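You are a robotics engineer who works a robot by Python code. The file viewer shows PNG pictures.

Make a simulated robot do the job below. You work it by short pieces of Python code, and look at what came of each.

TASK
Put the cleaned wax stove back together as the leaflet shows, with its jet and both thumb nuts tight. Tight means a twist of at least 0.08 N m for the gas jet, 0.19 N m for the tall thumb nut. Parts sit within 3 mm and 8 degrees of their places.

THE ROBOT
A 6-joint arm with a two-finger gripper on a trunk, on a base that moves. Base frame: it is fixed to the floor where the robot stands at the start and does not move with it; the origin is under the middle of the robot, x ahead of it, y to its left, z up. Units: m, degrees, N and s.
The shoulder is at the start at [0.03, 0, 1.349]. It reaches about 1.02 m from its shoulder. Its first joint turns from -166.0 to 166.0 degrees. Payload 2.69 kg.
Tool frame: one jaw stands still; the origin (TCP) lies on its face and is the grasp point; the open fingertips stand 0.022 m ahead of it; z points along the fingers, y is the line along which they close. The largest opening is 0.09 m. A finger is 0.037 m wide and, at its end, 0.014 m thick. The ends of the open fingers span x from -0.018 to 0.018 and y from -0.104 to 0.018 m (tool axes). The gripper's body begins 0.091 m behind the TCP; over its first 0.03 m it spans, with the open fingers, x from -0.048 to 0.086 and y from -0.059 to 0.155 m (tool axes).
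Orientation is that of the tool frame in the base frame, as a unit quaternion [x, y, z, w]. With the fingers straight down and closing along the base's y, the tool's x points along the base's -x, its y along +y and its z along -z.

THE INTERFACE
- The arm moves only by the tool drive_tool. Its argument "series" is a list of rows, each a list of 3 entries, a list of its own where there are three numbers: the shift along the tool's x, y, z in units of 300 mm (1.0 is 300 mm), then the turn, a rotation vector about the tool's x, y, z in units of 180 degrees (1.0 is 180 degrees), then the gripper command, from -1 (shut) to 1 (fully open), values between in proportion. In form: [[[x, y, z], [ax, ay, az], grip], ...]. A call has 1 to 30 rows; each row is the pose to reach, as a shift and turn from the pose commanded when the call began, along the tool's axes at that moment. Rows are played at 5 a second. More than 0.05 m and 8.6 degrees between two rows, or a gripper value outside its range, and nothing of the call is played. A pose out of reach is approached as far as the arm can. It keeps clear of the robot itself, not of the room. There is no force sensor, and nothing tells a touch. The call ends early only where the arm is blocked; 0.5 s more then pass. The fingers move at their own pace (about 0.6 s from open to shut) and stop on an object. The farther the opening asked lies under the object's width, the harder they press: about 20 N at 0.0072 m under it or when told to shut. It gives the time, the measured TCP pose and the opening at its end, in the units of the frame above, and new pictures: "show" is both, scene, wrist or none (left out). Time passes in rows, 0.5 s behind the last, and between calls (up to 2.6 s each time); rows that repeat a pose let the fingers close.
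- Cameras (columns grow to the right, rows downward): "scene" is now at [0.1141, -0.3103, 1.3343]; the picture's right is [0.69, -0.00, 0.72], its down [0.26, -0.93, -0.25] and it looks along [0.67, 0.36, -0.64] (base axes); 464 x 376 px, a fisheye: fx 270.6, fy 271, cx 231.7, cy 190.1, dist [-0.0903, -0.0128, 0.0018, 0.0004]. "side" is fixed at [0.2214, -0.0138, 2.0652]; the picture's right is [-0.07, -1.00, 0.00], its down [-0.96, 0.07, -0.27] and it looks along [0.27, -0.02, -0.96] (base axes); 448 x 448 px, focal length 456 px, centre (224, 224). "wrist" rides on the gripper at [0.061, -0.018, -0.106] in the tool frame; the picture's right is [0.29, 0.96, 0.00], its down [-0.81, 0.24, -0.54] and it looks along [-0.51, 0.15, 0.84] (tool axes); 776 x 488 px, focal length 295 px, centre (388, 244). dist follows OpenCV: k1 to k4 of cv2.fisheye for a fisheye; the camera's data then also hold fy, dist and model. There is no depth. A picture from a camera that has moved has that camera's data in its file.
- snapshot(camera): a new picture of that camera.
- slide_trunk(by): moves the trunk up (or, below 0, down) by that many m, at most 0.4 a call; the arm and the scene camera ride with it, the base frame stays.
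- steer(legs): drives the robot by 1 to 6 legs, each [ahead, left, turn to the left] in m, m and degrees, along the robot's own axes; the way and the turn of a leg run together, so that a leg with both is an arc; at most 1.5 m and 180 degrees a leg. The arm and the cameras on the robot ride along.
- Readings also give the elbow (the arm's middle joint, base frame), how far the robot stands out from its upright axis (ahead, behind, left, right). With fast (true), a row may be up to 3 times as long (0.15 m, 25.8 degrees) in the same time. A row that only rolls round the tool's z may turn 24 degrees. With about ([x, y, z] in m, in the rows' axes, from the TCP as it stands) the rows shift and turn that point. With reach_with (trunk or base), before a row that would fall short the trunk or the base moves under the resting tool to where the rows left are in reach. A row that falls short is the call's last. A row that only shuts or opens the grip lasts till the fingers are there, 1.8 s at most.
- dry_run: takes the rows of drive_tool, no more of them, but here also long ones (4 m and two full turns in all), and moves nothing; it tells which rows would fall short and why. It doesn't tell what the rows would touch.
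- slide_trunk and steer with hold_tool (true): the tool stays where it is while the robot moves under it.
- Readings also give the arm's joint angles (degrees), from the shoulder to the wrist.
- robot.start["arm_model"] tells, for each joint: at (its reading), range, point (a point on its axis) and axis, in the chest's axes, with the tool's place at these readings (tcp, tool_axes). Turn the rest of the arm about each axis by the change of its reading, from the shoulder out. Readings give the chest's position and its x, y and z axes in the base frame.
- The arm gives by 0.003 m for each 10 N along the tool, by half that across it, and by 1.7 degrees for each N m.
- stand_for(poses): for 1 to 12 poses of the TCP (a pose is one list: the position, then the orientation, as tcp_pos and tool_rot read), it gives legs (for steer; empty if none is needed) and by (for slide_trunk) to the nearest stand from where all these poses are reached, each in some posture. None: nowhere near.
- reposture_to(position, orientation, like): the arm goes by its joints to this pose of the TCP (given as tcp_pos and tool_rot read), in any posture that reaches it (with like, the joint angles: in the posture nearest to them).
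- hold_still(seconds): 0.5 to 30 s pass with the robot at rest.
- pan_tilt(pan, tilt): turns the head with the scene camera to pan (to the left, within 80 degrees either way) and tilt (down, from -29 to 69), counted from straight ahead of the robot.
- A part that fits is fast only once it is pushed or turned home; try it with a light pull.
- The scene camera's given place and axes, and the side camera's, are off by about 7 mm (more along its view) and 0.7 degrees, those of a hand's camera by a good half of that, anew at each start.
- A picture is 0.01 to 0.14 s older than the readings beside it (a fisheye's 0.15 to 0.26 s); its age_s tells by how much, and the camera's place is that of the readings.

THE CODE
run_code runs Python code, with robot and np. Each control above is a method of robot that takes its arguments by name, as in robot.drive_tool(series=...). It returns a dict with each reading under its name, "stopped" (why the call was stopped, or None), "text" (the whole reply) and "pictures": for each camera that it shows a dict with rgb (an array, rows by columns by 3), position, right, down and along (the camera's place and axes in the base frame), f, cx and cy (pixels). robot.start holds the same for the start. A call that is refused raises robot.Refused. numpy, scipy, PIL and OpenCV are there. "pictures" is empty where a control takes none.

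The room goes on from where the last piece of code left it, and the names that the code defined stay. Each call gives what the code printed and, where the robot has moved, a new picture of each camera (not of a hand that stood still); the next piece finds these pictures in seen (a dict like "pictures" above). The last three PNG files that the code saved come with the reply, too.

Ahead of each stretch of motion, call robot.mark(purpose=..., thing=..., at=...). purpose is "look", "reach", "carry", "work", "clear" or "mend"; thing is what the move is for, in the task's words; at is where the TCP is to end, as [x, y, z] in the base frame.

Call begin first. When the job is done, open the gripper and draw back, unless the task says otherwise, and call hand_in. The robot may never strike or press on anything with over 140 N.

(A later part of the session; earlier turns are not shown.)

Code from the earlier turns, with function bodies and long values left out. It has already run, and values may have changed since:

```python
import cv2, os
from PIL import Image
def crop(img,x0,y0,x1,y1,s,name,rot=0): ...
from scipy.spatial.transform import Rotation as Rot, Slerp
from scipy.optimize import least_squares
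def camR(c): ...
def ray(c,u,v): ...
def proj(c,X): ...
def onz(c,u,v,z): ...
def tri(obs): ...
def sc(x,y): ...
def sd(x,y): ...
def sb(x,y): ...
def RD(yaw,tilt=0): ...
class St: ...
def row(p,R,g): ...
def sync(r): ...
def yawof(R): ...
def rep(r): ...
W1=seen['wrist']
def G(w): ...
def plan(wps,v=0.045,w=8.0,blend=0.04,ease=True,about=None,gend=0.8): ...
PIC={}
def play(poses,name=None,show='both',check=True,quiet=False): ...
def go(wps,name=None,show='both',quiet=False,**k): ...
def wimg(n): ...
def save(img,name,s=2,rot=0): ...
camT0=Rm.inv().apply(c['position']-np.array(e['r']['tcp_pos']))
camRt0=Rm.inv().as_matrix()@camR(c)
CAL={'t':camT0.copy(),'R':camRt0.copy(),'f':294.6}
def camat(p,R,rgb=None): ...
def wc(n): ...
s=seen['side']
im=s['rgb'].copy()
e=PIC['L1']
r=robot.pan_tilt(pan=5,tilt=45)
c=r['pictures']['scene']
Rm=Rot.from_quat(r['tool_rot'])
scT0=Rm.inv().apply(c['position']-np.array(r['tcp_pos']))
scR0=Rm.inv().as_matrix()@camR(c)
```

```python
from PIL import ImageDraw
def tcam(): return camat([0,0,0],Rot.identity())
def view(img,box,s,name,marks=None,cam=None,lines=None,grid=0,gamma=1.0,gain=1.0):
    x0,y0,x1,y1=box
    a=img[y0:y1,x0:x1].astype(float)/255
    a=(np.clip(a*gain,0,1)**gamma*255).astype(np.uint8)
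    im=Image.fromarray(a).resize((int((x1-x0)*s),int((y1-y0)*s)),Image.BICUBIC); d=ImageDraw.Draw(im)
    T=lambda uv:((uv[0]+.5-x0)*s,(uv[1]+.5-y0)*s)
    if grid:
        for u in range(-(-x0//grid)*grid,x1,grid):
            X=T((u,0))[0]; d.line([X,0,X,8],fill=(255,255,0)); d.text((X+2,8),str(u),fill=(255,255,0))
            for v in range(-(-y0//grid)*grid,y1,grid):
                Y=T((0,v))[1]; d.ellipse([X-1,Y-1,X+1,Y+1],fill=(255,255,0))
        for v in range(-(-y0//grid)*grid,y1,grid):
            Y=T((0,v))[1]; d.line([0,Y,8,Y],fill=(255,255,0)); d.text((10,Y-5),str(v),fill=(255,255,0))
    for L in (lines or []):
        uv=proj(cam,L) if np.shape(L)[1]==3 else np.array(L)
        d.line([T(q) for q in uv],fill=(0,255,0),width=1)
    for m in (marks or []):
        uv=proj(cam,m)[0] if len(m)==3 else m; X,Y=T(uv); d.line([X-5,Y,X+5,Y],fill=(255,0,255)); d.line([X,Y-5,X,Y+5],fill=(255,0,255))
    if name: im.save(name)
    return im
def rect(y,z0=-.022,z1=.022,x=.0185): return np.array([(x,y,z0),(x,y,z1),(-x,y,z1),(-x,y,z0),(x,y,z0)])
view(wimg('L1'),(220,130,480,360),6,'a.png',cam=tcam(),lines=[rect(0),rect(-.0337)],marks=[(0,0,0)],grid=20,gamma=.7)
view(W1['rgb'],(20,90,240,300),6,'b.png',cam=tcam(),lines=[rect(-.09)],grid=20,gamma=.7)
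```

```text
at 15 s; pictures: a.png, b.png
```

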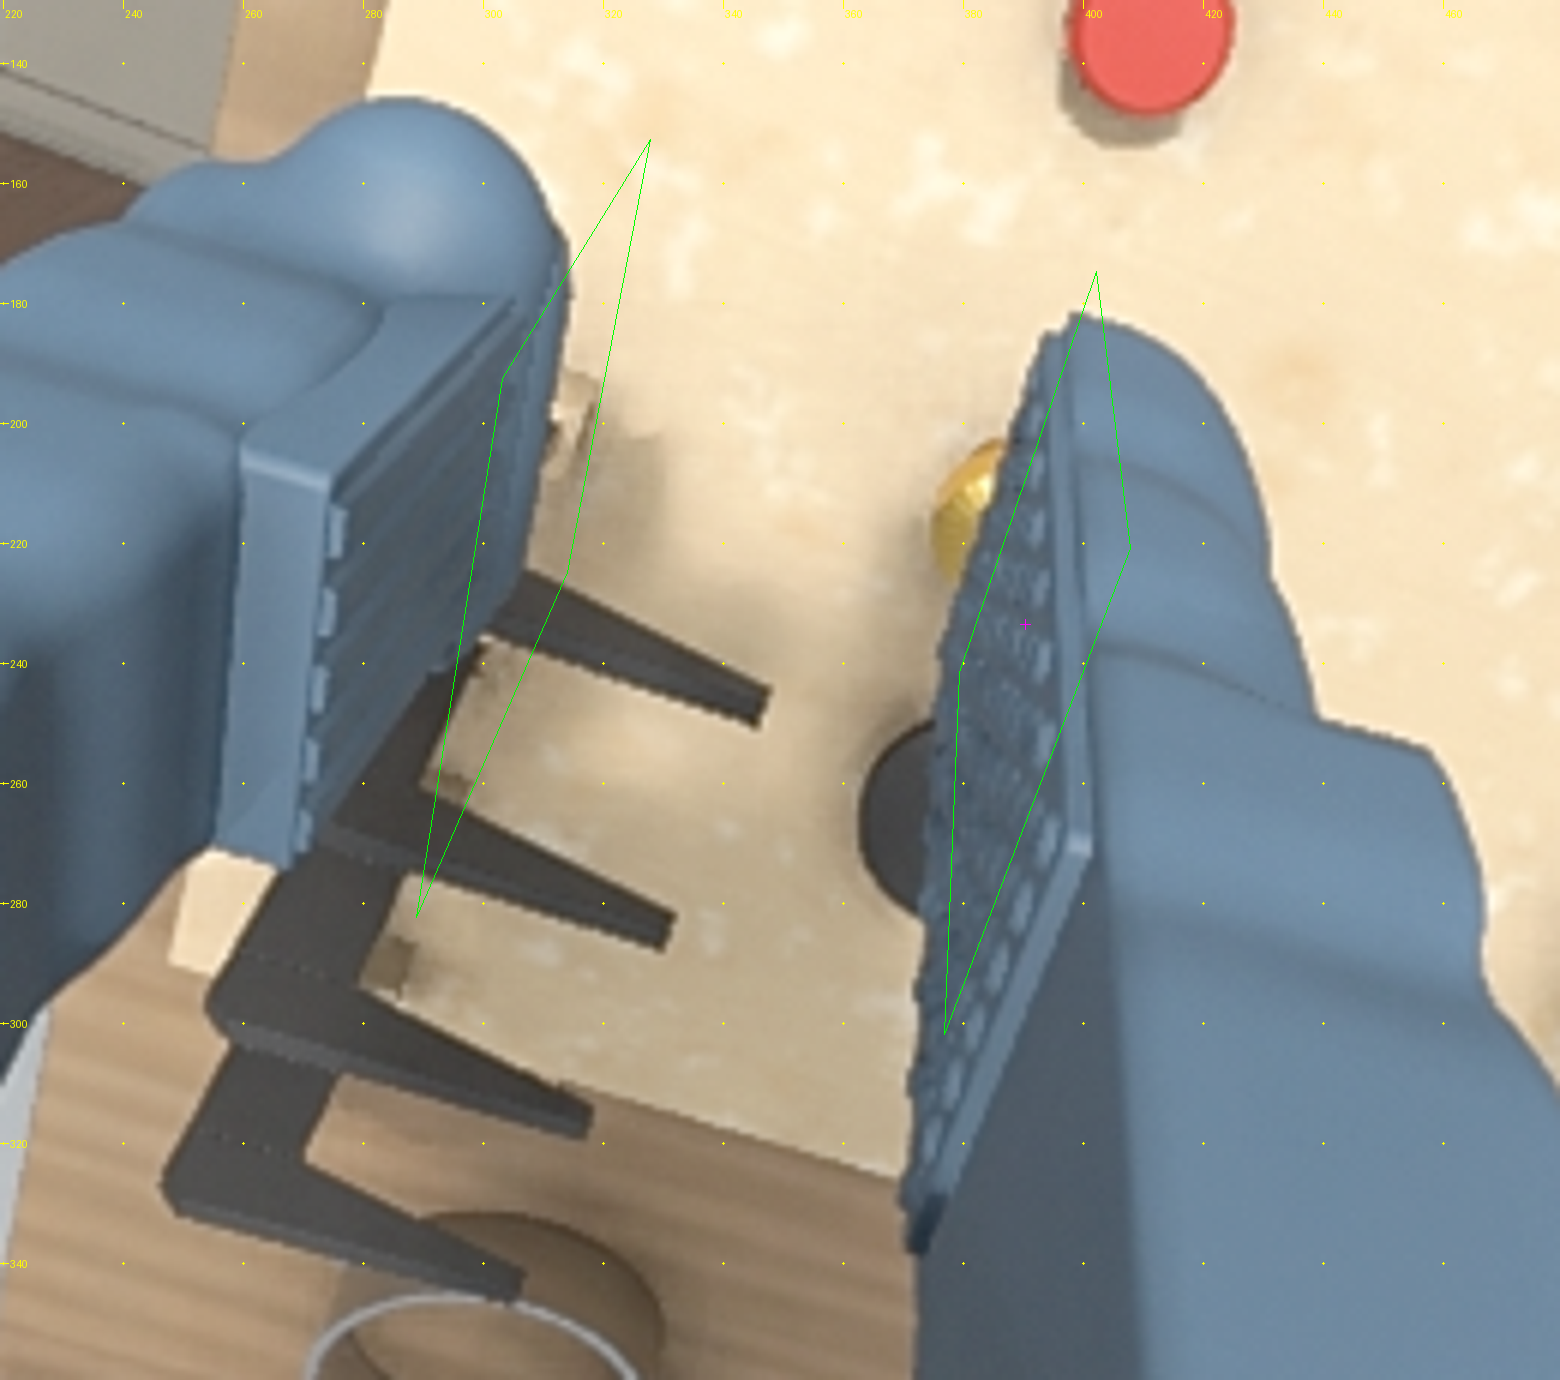

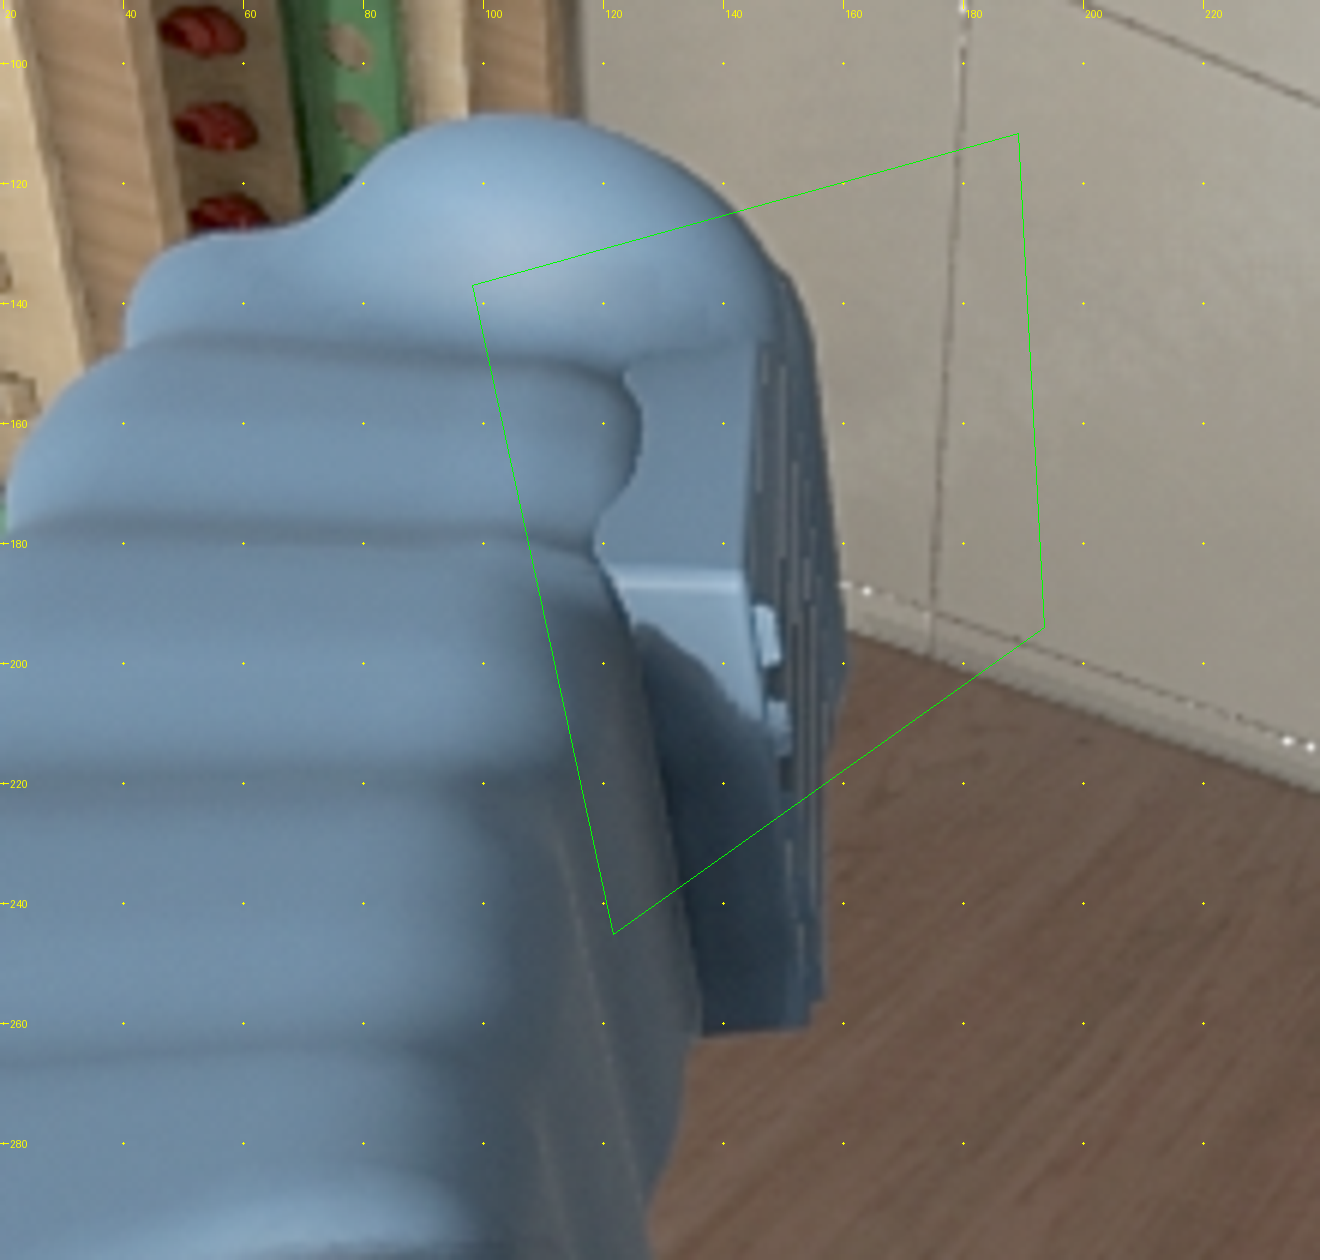

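```python
def r180(x,y,s=2): return (776-x/s-.5,488-y/s-.5)
c1,c2,c3=wc('L1'),wc('L2'),wc('L3')
def l1c(x,y): return (776-x/4-.5,430-y/4-.5)
for n,a,b in [('stud tip centre',l1c(170,195),r180(507,727)),('studR tip',l1c(240,172),r180(656,739)),('ign tip',l1c(80,260),r180(462,829)),('valve tip',l1c(396,62),r180(595,533)),('cloth far corner',l1c(985,225),r180(1001,590))]:
    print(n,tri([(c1,*a),(c2,*b)]))
print('head hole',tri([(c1,*l1c(1068,525)),(c2,*r180(1382,932))]))
print('jet',onz(c2,*r180(1497,866),.815),onz(c2,*r180(1480,860),.808))
view(wimg('L2'),(0,0,160,100),9,'a.png',grid=10)
view(wimg('L2'),(370,0,700,240),5,'b.png',grid=20)
```

```text
stud tip centre (array([0.5881, 0.1959, 0.8604]), [0.0001, 0.0001])
studR tip (array([0.5846, 0.1344, 0.8822]), [0.0004, 0.0004])
ign tip (array([0.5534, 0.1985, 0.8576]), [0.0003, 0.0003])
valve tip (array([0.6823, 0.1916, 0.8594]), [0.0002, 0.0002])
cloth far corner (array([ 0.7137, -0.0265,  0.8085]), [0.0028, 0.0028])
head hole (array([ 0.5691, -0.1508,  0.8196]), [0.0009, 0.0009])
jet [ 0.599 -0.217  0.815] [ 0.6023 -0.2186  0.808 ]
at 15 s; pictures: a.png, b.png
```

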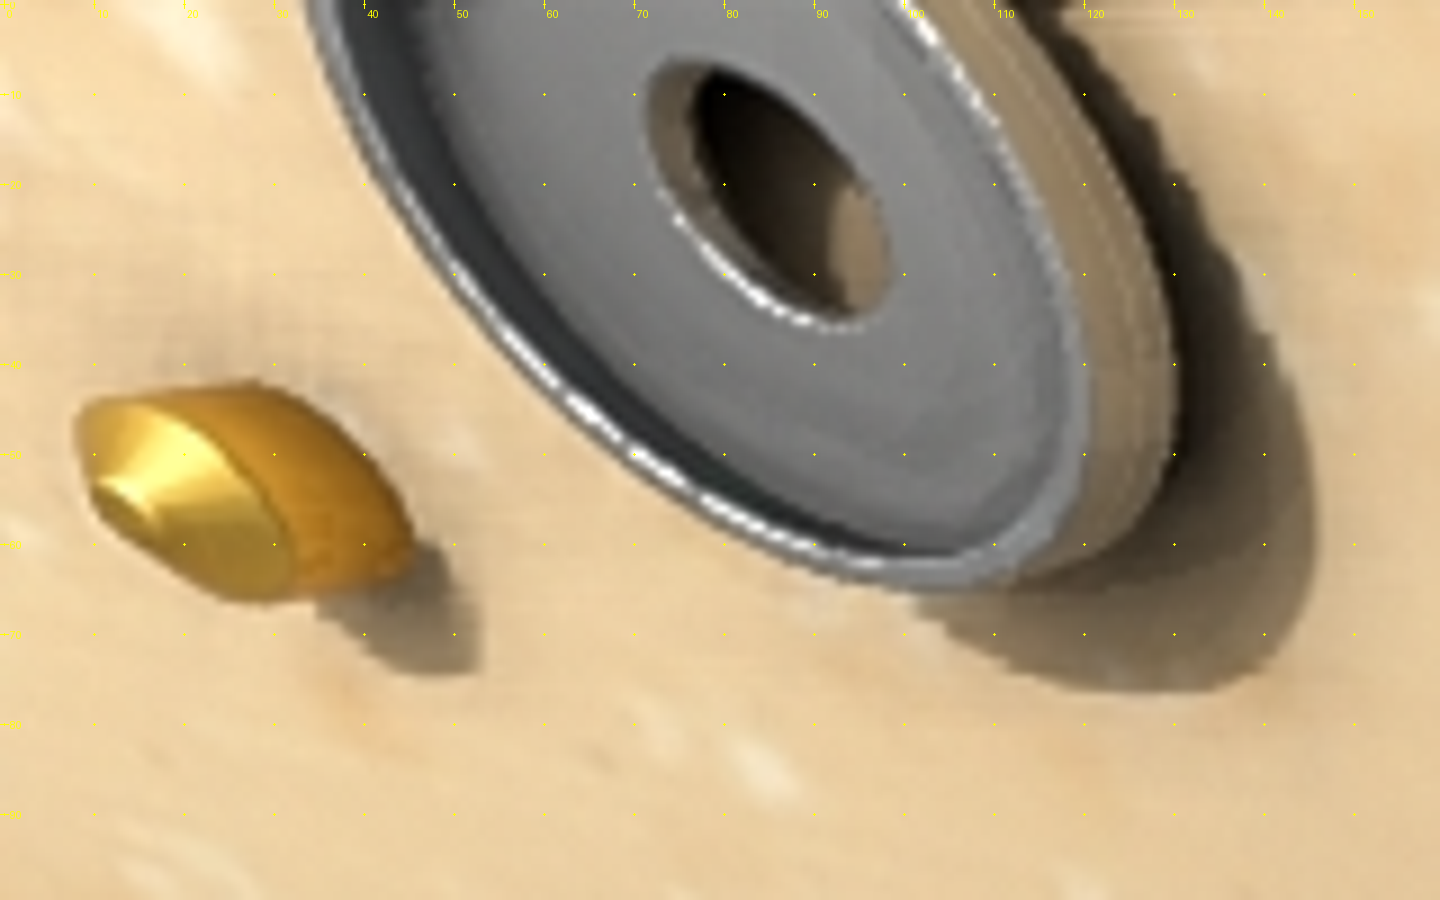

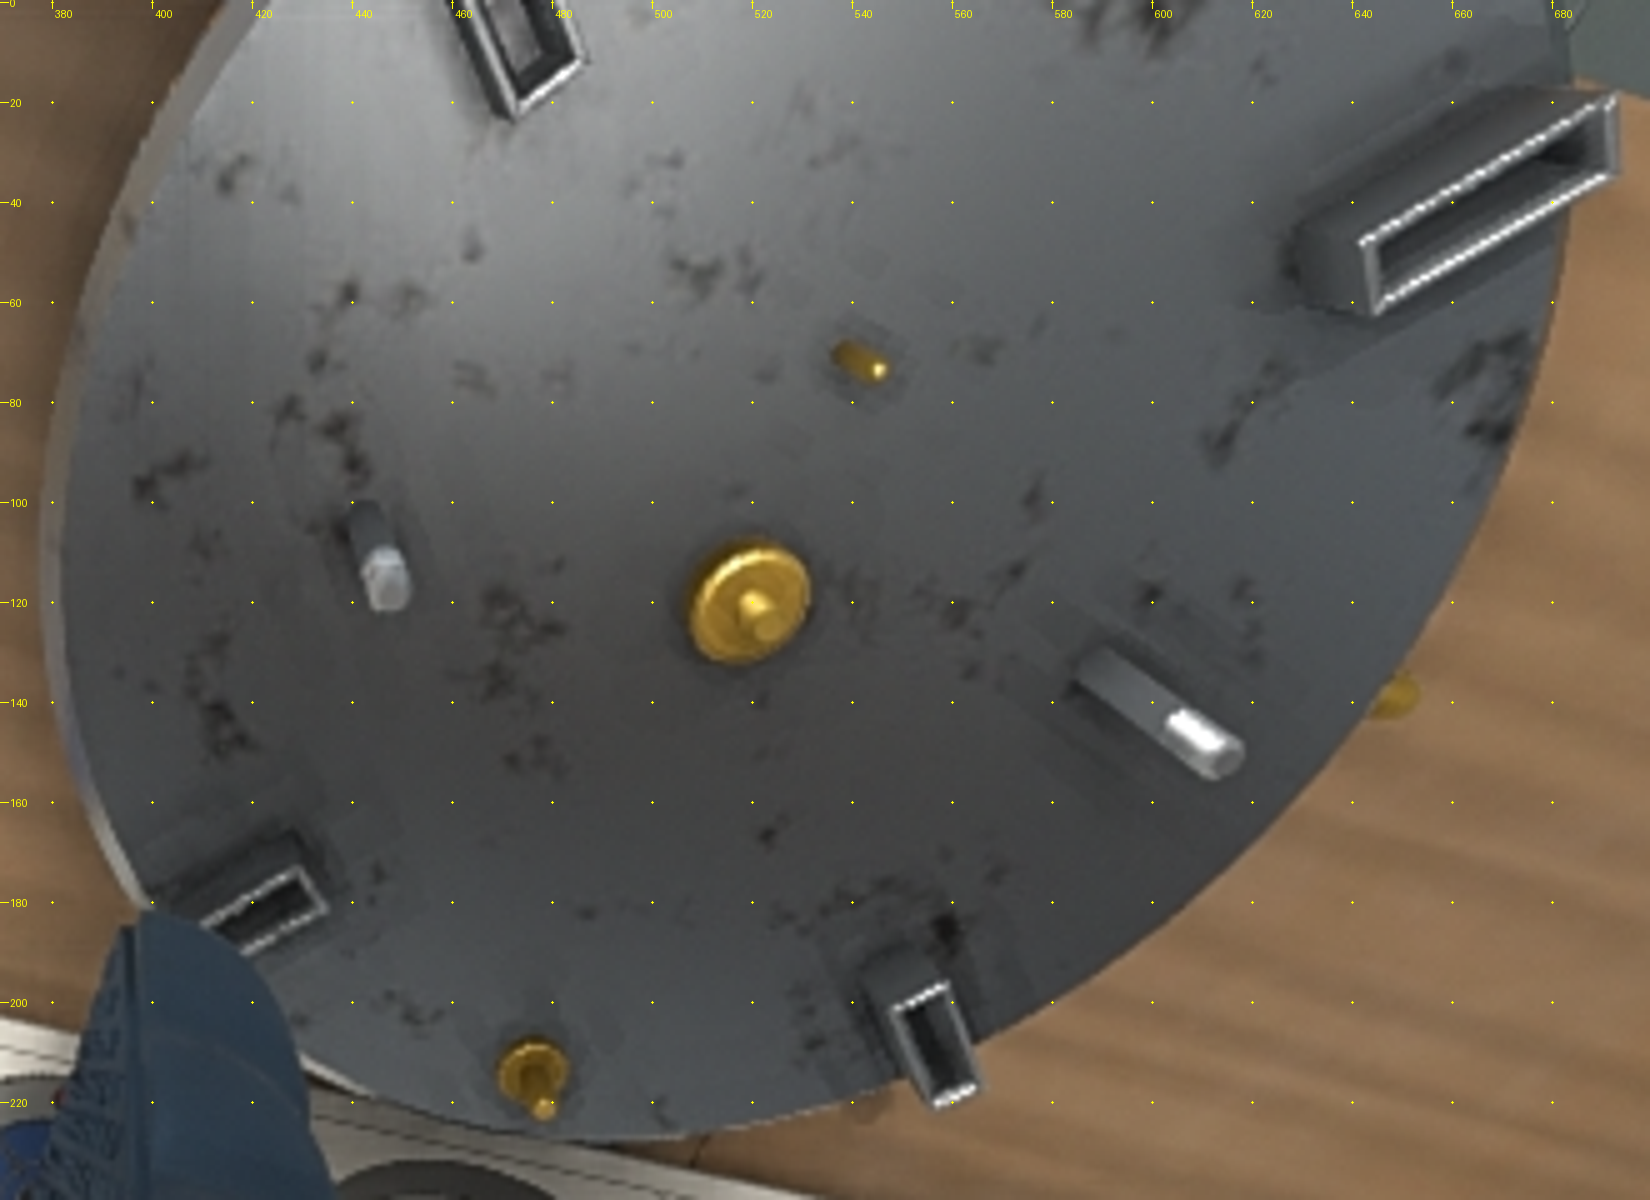

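```python
jet=np.array([0.601,-0.218,0.808])
Rj=RD(150); hov=jet+Rj.apply([0,0.012,0])+[0,0,0.095]
robot.mark(purpose='reach',thing='gas jet',at=list(map(float,hov-[0,0,0.07])))
r=go([((0.66,0.11,1.0),RD(25,10),None),((0.60,-0.08,0.97),RD(90),None),(hov,Rj,None)],'J0',blend=.1,w=8.3)
save(wimg('J0'),'a.png',2)
```

```text
t 20.2 tcp [ 0.5974 -0.2291  0.903 ] yaw 149.7 err mm [ 2.4 -0.7  0. ] rot err [ 0.14  0.08 -0.27] open 0.0337 J [9.2, 50.2, 0.0, 97.6, 0.3, 32.1, -159.1] chestz 1.2108 stop None
at 20 s; pictures: scene, wrist, side, a.png
```

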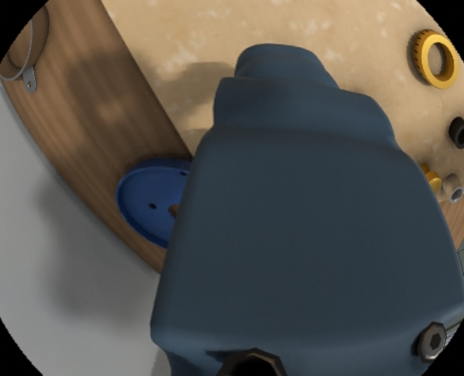

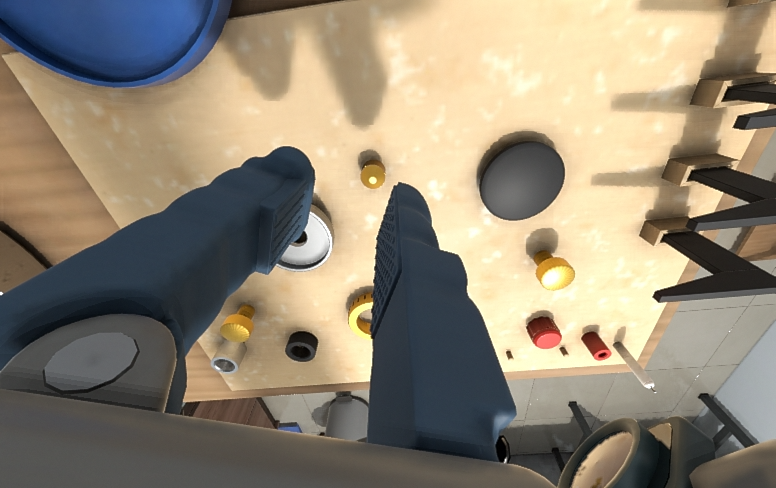

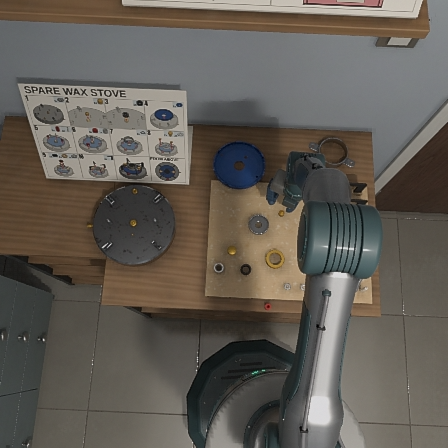

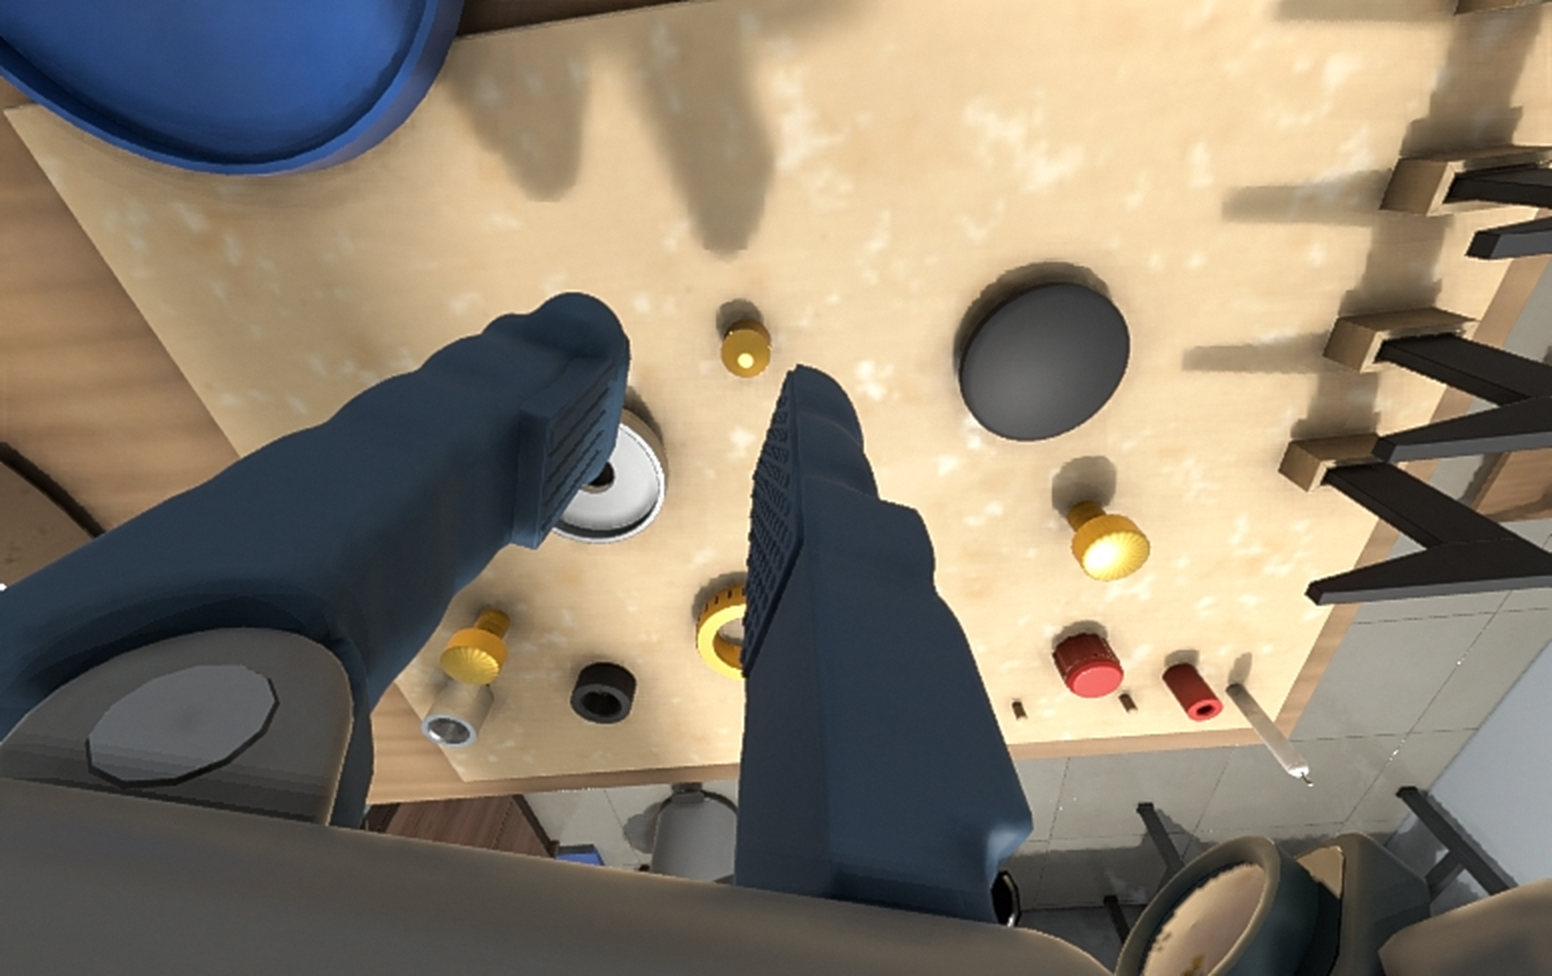

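```python
FM=np.zeros((488,776),np.uint8)
cv2.fillPoly(FM,[np.array([(364,445),(366,300),(380,215),(398,178),(428,190),(444,248),(468,250),(474,298),(520,410),(515,440),(560,420),(700,412),(776,440),(776,488),(0,488),(0,385),(190,412)])],1)
def fmask(op):
    m=FM.copy(); sh=(0.034-op)*2600; sv=(0.034-op)*600
    cv2.fillPoly(m,[np.array([(0,285+sv*2.2),(150+sh*.6,208+sv*1.3),(240+sh,153+sv),(290+sh,140+sv),(321+sh,168+sv),(310+sh,228+sv),(270+sh*.8,279+sv*.5),(195+max(sh,0)*.3,345),(190+max(sh,0)*.2,420),(0,420)],np.int32)],1)
    return m
def rectify(c,z,box,res=.0005,op=None):
    x0,x1,y0,y1=box
    xs=np.arange(x1,x0,-res); ys=np.arange(y1,y0,-res)
    Y,X=np.meshgrid(ys,xs); Pw=np.stack([X,Y,np.full_like(X,z)],-1).reshape(-1,3)
    dep=(Pw-c['position'])@camR(c)[:,2]
    uv=proj(c,Pw).astype(np.float32); uv[dep<.01]=-99; uv=uv.reshape(X.shape+(2,))
    img=cv2.remap(c['rgb'],uv[...,0],uv[...,1],cv2.INTER_CUBIC)
    m=cv2.remap((1-fmask(op)) if op is not None else np.ones(c['rgb'].shape[:2],np.uint8),uv[...,0],uv[...,1],cv2.INTER_NEAREST)
    return img,m,xs,ys
box=(.32,.74,-.47,.03)
ims=[rectify(wc(n),.808,box,.0007,.034) for n in ('L1','L2','J0')]
Image.fromarray(np.hstack([i[0]*i[1][...,None] for i in (ims[0],ims[2])])).save('a.png')
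Image.fromarray((ims[0][0]*.5+ims[2][0]*.5).astype(np.uint8)).resize((1430,1200)).save('b.png')
```

```text
at 20 s; pictures: a.png, b.png
```

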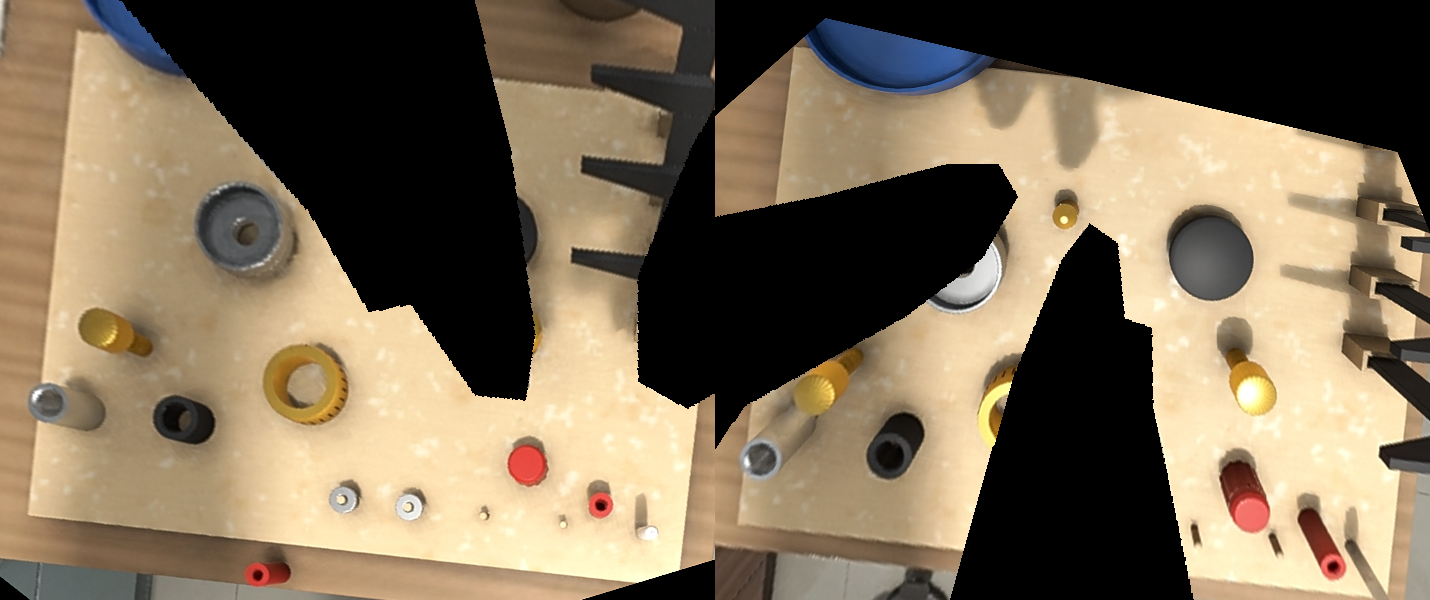

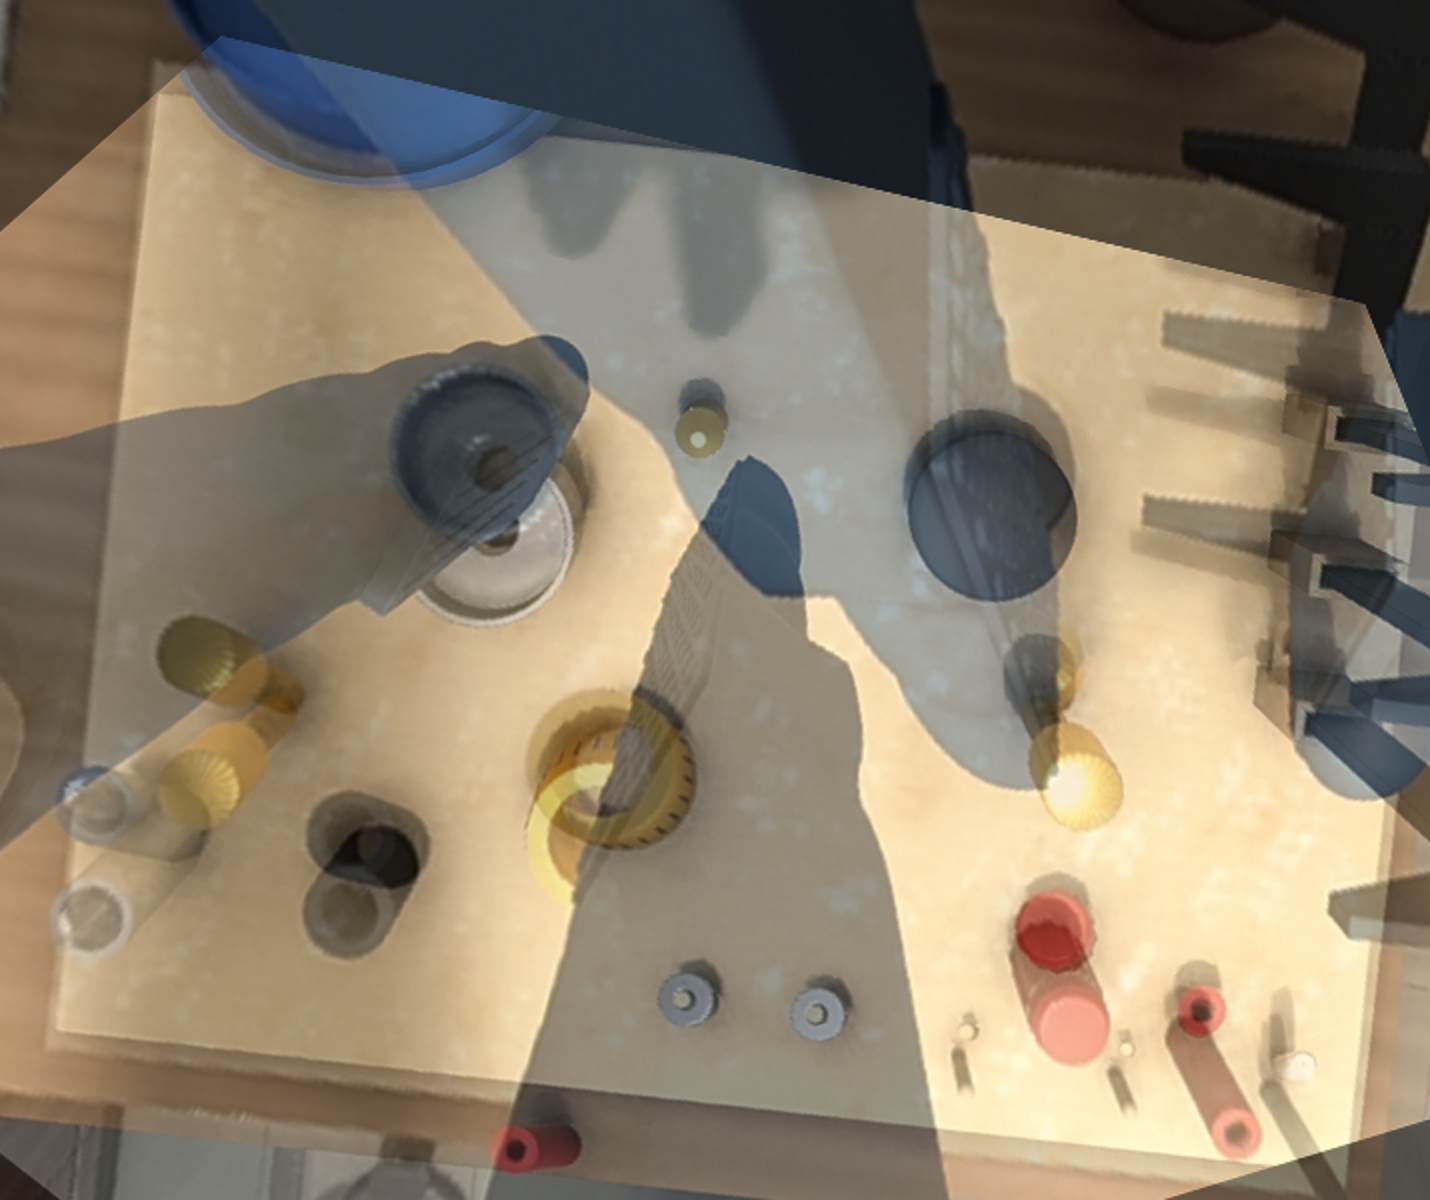

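```python
from scipy import ndimage as ndi
from matplotlib.path import Path if False else None
```

```text
Traceback (most recent call last):
  File "code15", line 2
    from matplotlib.path import Path if False else None
                                     ^^
SyntaxError: invalid syntax
at 20 s; pictures: none, as the robot has not moved
```

```python
from scipy import ndimage as ndi
SURF={'board':{'z':.808,'box':(.32,.73,-.48,.03),'poly':np.array([(.70,-.03),(.385,.0),(.335,-.44),(.655,-.47)])},
      'deck':{'z':.843,'box':(.47,.71,.075,.315),'c':(.588,.196),'r':.108}}
def feat(n,s,res=.0006):
    S=SURF[s]; c=wc(n); op=PIC[n]['r']['opening']
    img,m,xs,ys=rectify(c,S['z'],S['box'],res,op)
    Y,X=np.meshgrid(ys,xs); f=img.astype(np.float32)+1
    if s=='board':
        pm=np.zeros(m.shape,np.uint8); cv2.fillPoly(pm,[np.array([((ys[0]-y)/res,(xs[0]-x)/res) for x,y in S['poly']]).astype(np.int32)],1)
        rb=f[...,2]/f[...,0]; gb=f[...,1]/f[...,0]
        ok=(pm>0)&(m>0)&(rb>.52)&(rb<.92)&(gb>.78)&(f[...,0]>110); g=rb
    else:
        ok=(np.hypot(X-S['c'][0],Y-S['c'][1])<S['r'])&(m>0)&(abs(f[...,2]/f[...,0]-1.05)<.3); g=np.log(f.mean(-1))
    if 'mask' in PIC[n]:
        ok&=rectify({**c,'rgb':PIC[n]['mask']},S['z'],S['box'],res)[0]==0
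    ok=ndi.binary_erosion(ok,iterations=3); w=ok.astype(np.float32)
    lo=cv2.GaussianBlur(g*w,(0,0),8)/(cv2.GaussianBlur(w,(0,0),8)+1e-4)
    h=cv2.GaussianBlur((g-lo)*w,(0,0),1.3)
    return dict(h=h.astype(np.float32),ok=ok,xs=xs,ys=ys,c=c,z=S['z'],res=res)
def match(A,B,srch,hp=22,step=16,thr=.62):
    out=[];H,Wd=A['h'].shape; res=A['res']; s=int(srch/res)
    Bp=np.pad(B['h'],s); Bo=np.pad(B['ok'],s)
    for i in range(hp,H-hp-1,step):
        for j in range(hp,Wd-hp-1,step):
            if A['ok'][i-hp:i+hp+1,j-hp:j+hp+1].mean()<.9: continue
            T=A['h'][i-hp:i+hp+1,j-hp:j+hp+1]; Wn=Bp[i-hp:i+hp+1+2*s,j-hp:j+hp+1+2*s]
            if Wn.std()<1e-5 or T.std()<1e-4: continue
            R=cv2.matchTemplate(Wn,T,cv2.TM_CCOEFF_NORMED); a,b=np.unravel_index(R.argmax(),R.shape)
            if R[a,b]<thr or min(a,b)<1 or max(a,b)>=2*s: continue
            if Bo[i-hp+a:i+hp+1+a,j-hp+b:j+hp+1+b].mean()<.85: continue
            da=.5*(R[a-1,b]-R[a+1,b])/(R[a-1,b]-2*R[a,b]+R[a+1,b]); db=.5*(R[a,b-1]-R[a,b+1])/(R[a,b-1]-2*R[a,b]+R[a,b+1])
            Pa=[A['xs'][i],A['ys'][j],A['z']]; Pb=[Pa[0]-(a+da-s)*res,Pa[1]-(b+db-s)*res,A['z']]
            out.append([*proj(A['c'],Pa)[0],*proj(B['c'],Pb)[0],R[a,b]])
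    return np.array(out).reshape(-1,5)
def wc(n):
    e=PIC[n]; d=e.get('d',np.zeros(6)); return camat(e['p']+d[:3],Rot.from_rotvec(d[3:])*e['R'],wimg(n))
def raysv(c,uv):
    d=np.c_[(uv-[c['cx'],c['cy']])/c['f'],np.ones(len(uv))]@np.array([c['right'],c['down'],c['along']]); return c['position'],d
def onzv(c,uv,z):
    o,d=raysv(c,uv); return o+d*((z-o[2])/d[:,2])[:,None]
MATCH={}; PTS={}
def BA(names,sp=.0005,sr=.12,fs=1.0,verbose=True):
    sn=list(SURF); ms=[(k,m) for k,m in MATCH.items() if k[0] in names and k[1] in names and len(m)]
    def setx(x):
        CAL['t']=camT0+x[:3]; CAL['R']=Rot.from_rotvec(x[3:6]).as_matrix()@camRt0
        for i,s in enumerate(sn): SURF[s]['z']=x[6+i]
        for i,n in enumerate(names): PIC[n]['d']=x[6+len(sn)+6*i:12+len(sn)+6*i].copy()
    def f(x,parts=False):
        setx(x); cs={n:wc(n) for n in names}; rs=[]
        for (a,b,s),m in ms:
            z=SURF[s]['z']; Pa=onzv(cs[a],m[:,:2],z); Pb=onzv(cs[b],m[:,2:4],z); Pm=(Pa+Pb)/2
            rs.append(np.c_[proj(cs[a],Pm)-m[:,:2],proj(cs[b],Pm)-m[:,2:4]])
        if parts: return rs
        out=[]
        for r_ in rs:
            n=np.linalg.norm(r_,axis=1,keepdims=True)/fs; wgt=np.sqrt(np.log1p(n*n)/(n*n+1e-12))
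            out.append((r_*wgt*min(1,np.sqrt(25/len(r_)))/.35).ravel())
        for k,ob in PTS.items():
            ob=[o for o in ob if o[0] in names]
            if len(ob)>1:
                X,_=tri([(cs[n],u,v) for n,u,v in ob]); out+= [(proj(cs[n],X)[0]-[u,v])/.5 for n,u,v in ob]
        pr=[x[:3]/.005,x[3:6]/np.radians(.5),(x[6:6+len(sn)]-z0)/.02,(x[6+len(sn):].reshape(-1,6)/([sp]*3+[np.radians(sr)]*3)).ravel()]
        return np.concatenate(out+pr+EXTRA())
    z0=np.array([SURF[s]['z'] for s in sn])
    x0=np.r_[CAL['t']-camT0,Rot.from_matrix(CAL['R']@camRt0.T).as_rotvec(),z0,np.concatenate([PIC[n].get('d',np.zeros(6)) for n in names])]
    o=least_squares(f,x0,x_scale=.001,max_nfev=40); rs=f(o.x,True)
    cov=np.linalg.inv(o.jac.T@o.jac)
    if verbose:
        print('t',CAL['t'],'dt mm',o.x[:3]*1e3,'+-',np.sqrt(np.diag(cov))[:3]*1e3,'dR',np.degrees(o.x[3:6]),{s:round(SURF[s]['z'],4) for s in sn})
        if verbose>1:
            for (k,m),r_ in zip(ms,rs): n=np.linalg.norm(r_,axis=1); print(k,len(m),'med %.2f'%np.median(n),'inl',int((n<1).sum()))
        for n in names[-8:]: d=PIC[n]['d']; print(n,np.round(d[:3]*1e3,2),np.round(np.degrees(d[3:]),2))
def EXTRA(): return []
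def matchall(names,s,srch,new=None,thr=.62):
    F={n:feat(n,s) for n in names}
    for i,a in enumerate(names):
        for b in names[i+1:]:
            if new is None or a in new or b in new:
                m=match(F[a],F[b],srch,thr=thr)
                if len(m)>=4: MATCH[(a,b,s)]=m
    return F
N=['L1','L2','J0']
F=matchall(N,'board',.028,thr=.7)
for k,m in MATCH.items():
    d=onzv(wc(k[1]),m[:,2:4],.808)-onzv(wc(k[0]),m[:,:2],.808); print(k,len(m),np.median(d,0))
BA(N,fs=4,verbose=2)
F=matchall(N,'board',.006); BA(N,fs=1,verbose=2)
F=matchall(N,'board',.003); BA(N,fs=.7,verbose=2)
Image.fromarray(np.clip(np.stack([F[n]['h']*2500+128 for n in N],-1),0,255).astype(np.uint8)).resize((1500,1200)).save('a.png')
```

```text
('L1', 'L2', 'board') 88 [-0.0014  0.0003  0.    ]
('L1', 'J0', 'board') 226 [-0.0074  0.0045  0.    ]
('L2', 'J0', 'board') 85 [-0.0069  0.0016  0.    ]
t [ 0.0632 -0.0174 -0.1064] dt mm [ 3.6691  1.8905 -0.3227] +- [0.5337 0.487  4.7716] dR [0.22   0.3064 0.0045] {'board': np.float64(0.8058), 'deck': np.float64(0.843)}
('L1', 'L2', 'board') 88 med 0.12 inl 88
('L1', 'J0', 'board') 226 med 0.10 inl 226
('L2', 'J0', 'board') 85 med 0.13 inl 85
L1 [-0.01 -0.04 -0.33] [ 0.09  0.08 -0.07]
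L2 [-0.01  0.05  0.06] [-0.06 -0.03  0.12]
J0 [ 0.02 -0.02  0.28] [ 0.07 -0.01 -0.06]
t [ 0.0632 -0.0174 -0.1063] dt mm [ 3.7456  1.8781 -0.174 ] +- [0.535  0.4871 4.7718] dR [ 0.2236  0.2937 -0.005 ] {'board': np.float64(0.8057), 'deck': np.float64(0.843)}
('L1', 'L2', 'board') 88 med 0.10 inl 88
('L1', 'J0', 'board') 259 med 0.12 inl 258
('L2', 'J0', 'board') 98 med 0.14 inl 98
L1 [-0.01 -0.04 -0.29] [ 0.07  0.07 -0.07]
L2 [-0.    0.05  0.03] [-0.05 -0.04  0.11]
J0 [ 0.01 -0.01  0.26] [ 0.05 -0.02 -0.04]
t [ 0.0632 -0.0174 -0.1063] dt mm [ 3.7432  1.8712 -0.1641] +- [0.5371 0.4888 4.7719] dR [ 0.2236  0.2948 -0.0069] {'board': np.float64(0.8056), 'deck': np.float64(0.843)}
('L1', 'L2', 'board') 88 med 0.10 inl 88
('L1', 'J0', 'board') 259 med 0.12 inl 258
('L2', 'J0', 'board') 98 med 0.13 inl 98
L1 [-0.01 -0.03 -0.29] [ 0.07  0.07 -0.07]
L2 [-0.    0.05  0.03] [-0.05 -0.04  0.11]
J0 [ 0.01 -0.01  0.26] [ 0.05 -0.02 -0.04]
at 20 s; pictures: a.png
```

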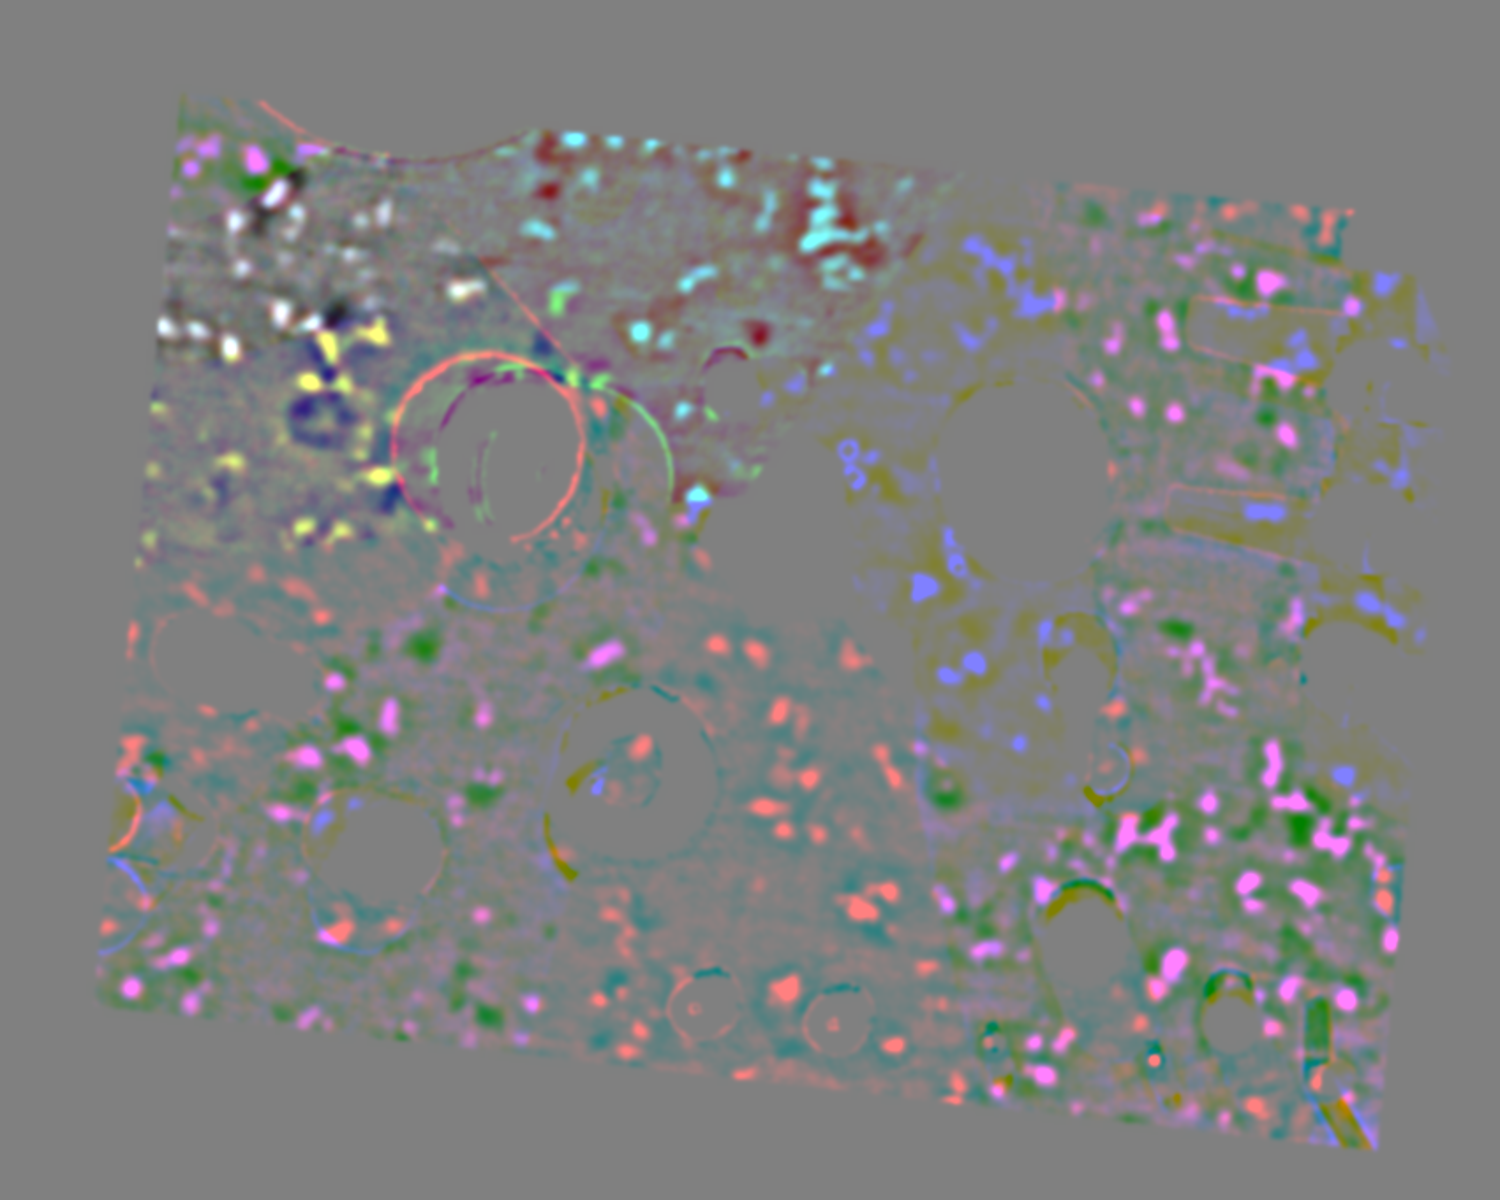

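```python
def onplane(c,u,v,ax,val):
    o,d=ray(c,u,v); return o+d*(val-o[ax])/d[ax]
tc=tcam()
for n,uv in [('back near',(397,271)),('back far',(369.5,329)),('front near pad',(394,185.5)),('tip corner',(398,182))]:
    print(n,onplane(tc,*uv,1,0),[onplane(tc,*uv,0,x*(-1 if 'far' in n else 1)) for x in (.014,.016,.0185)])
view(wimg('J0'),(350,170,440,345),9,'a.png',grid=10,gamma=.6)
view(wimg('J0'),(240,135,330,285),10,'b.png',grid=10,gamma=.6)
view(wimg('J0'),(350,140,400,195),20,'c.png',grid=5)
```

```text
back near [ 0.0146  0.     -0.0388] [array([ 0.014 ,  0.0002, -0.038 ]), array([ 0.016 , -0.0005, -0.0408]), array([ 0.0185, -0.0014, -0.0442])]
back far [-0.0171  0.     -0.0332] [array([-0.014 , -0.0007, -0.036 ]), array([-0.016 , -0.0002, -0.0342]), array([-0.0185,  0.0003, -0.0319])]
front near pad [0.0153 0.     0.0268] [array([0.014 , 0.0005, 0.0304]), array([ 0.016 , -0.0003,  0.0248]), array([ 0.0185, -0.0012,  0.0179])]
tip corner [0.0206 0.     0.0176] [array([0.014 , 0.0027, 0.0369]), array([0.016 , 0.0019, 0.0311]), array([0.0185, 0.0009, 0.0239])]
at 20 s; pictures: a.png, b.png, c.png
```

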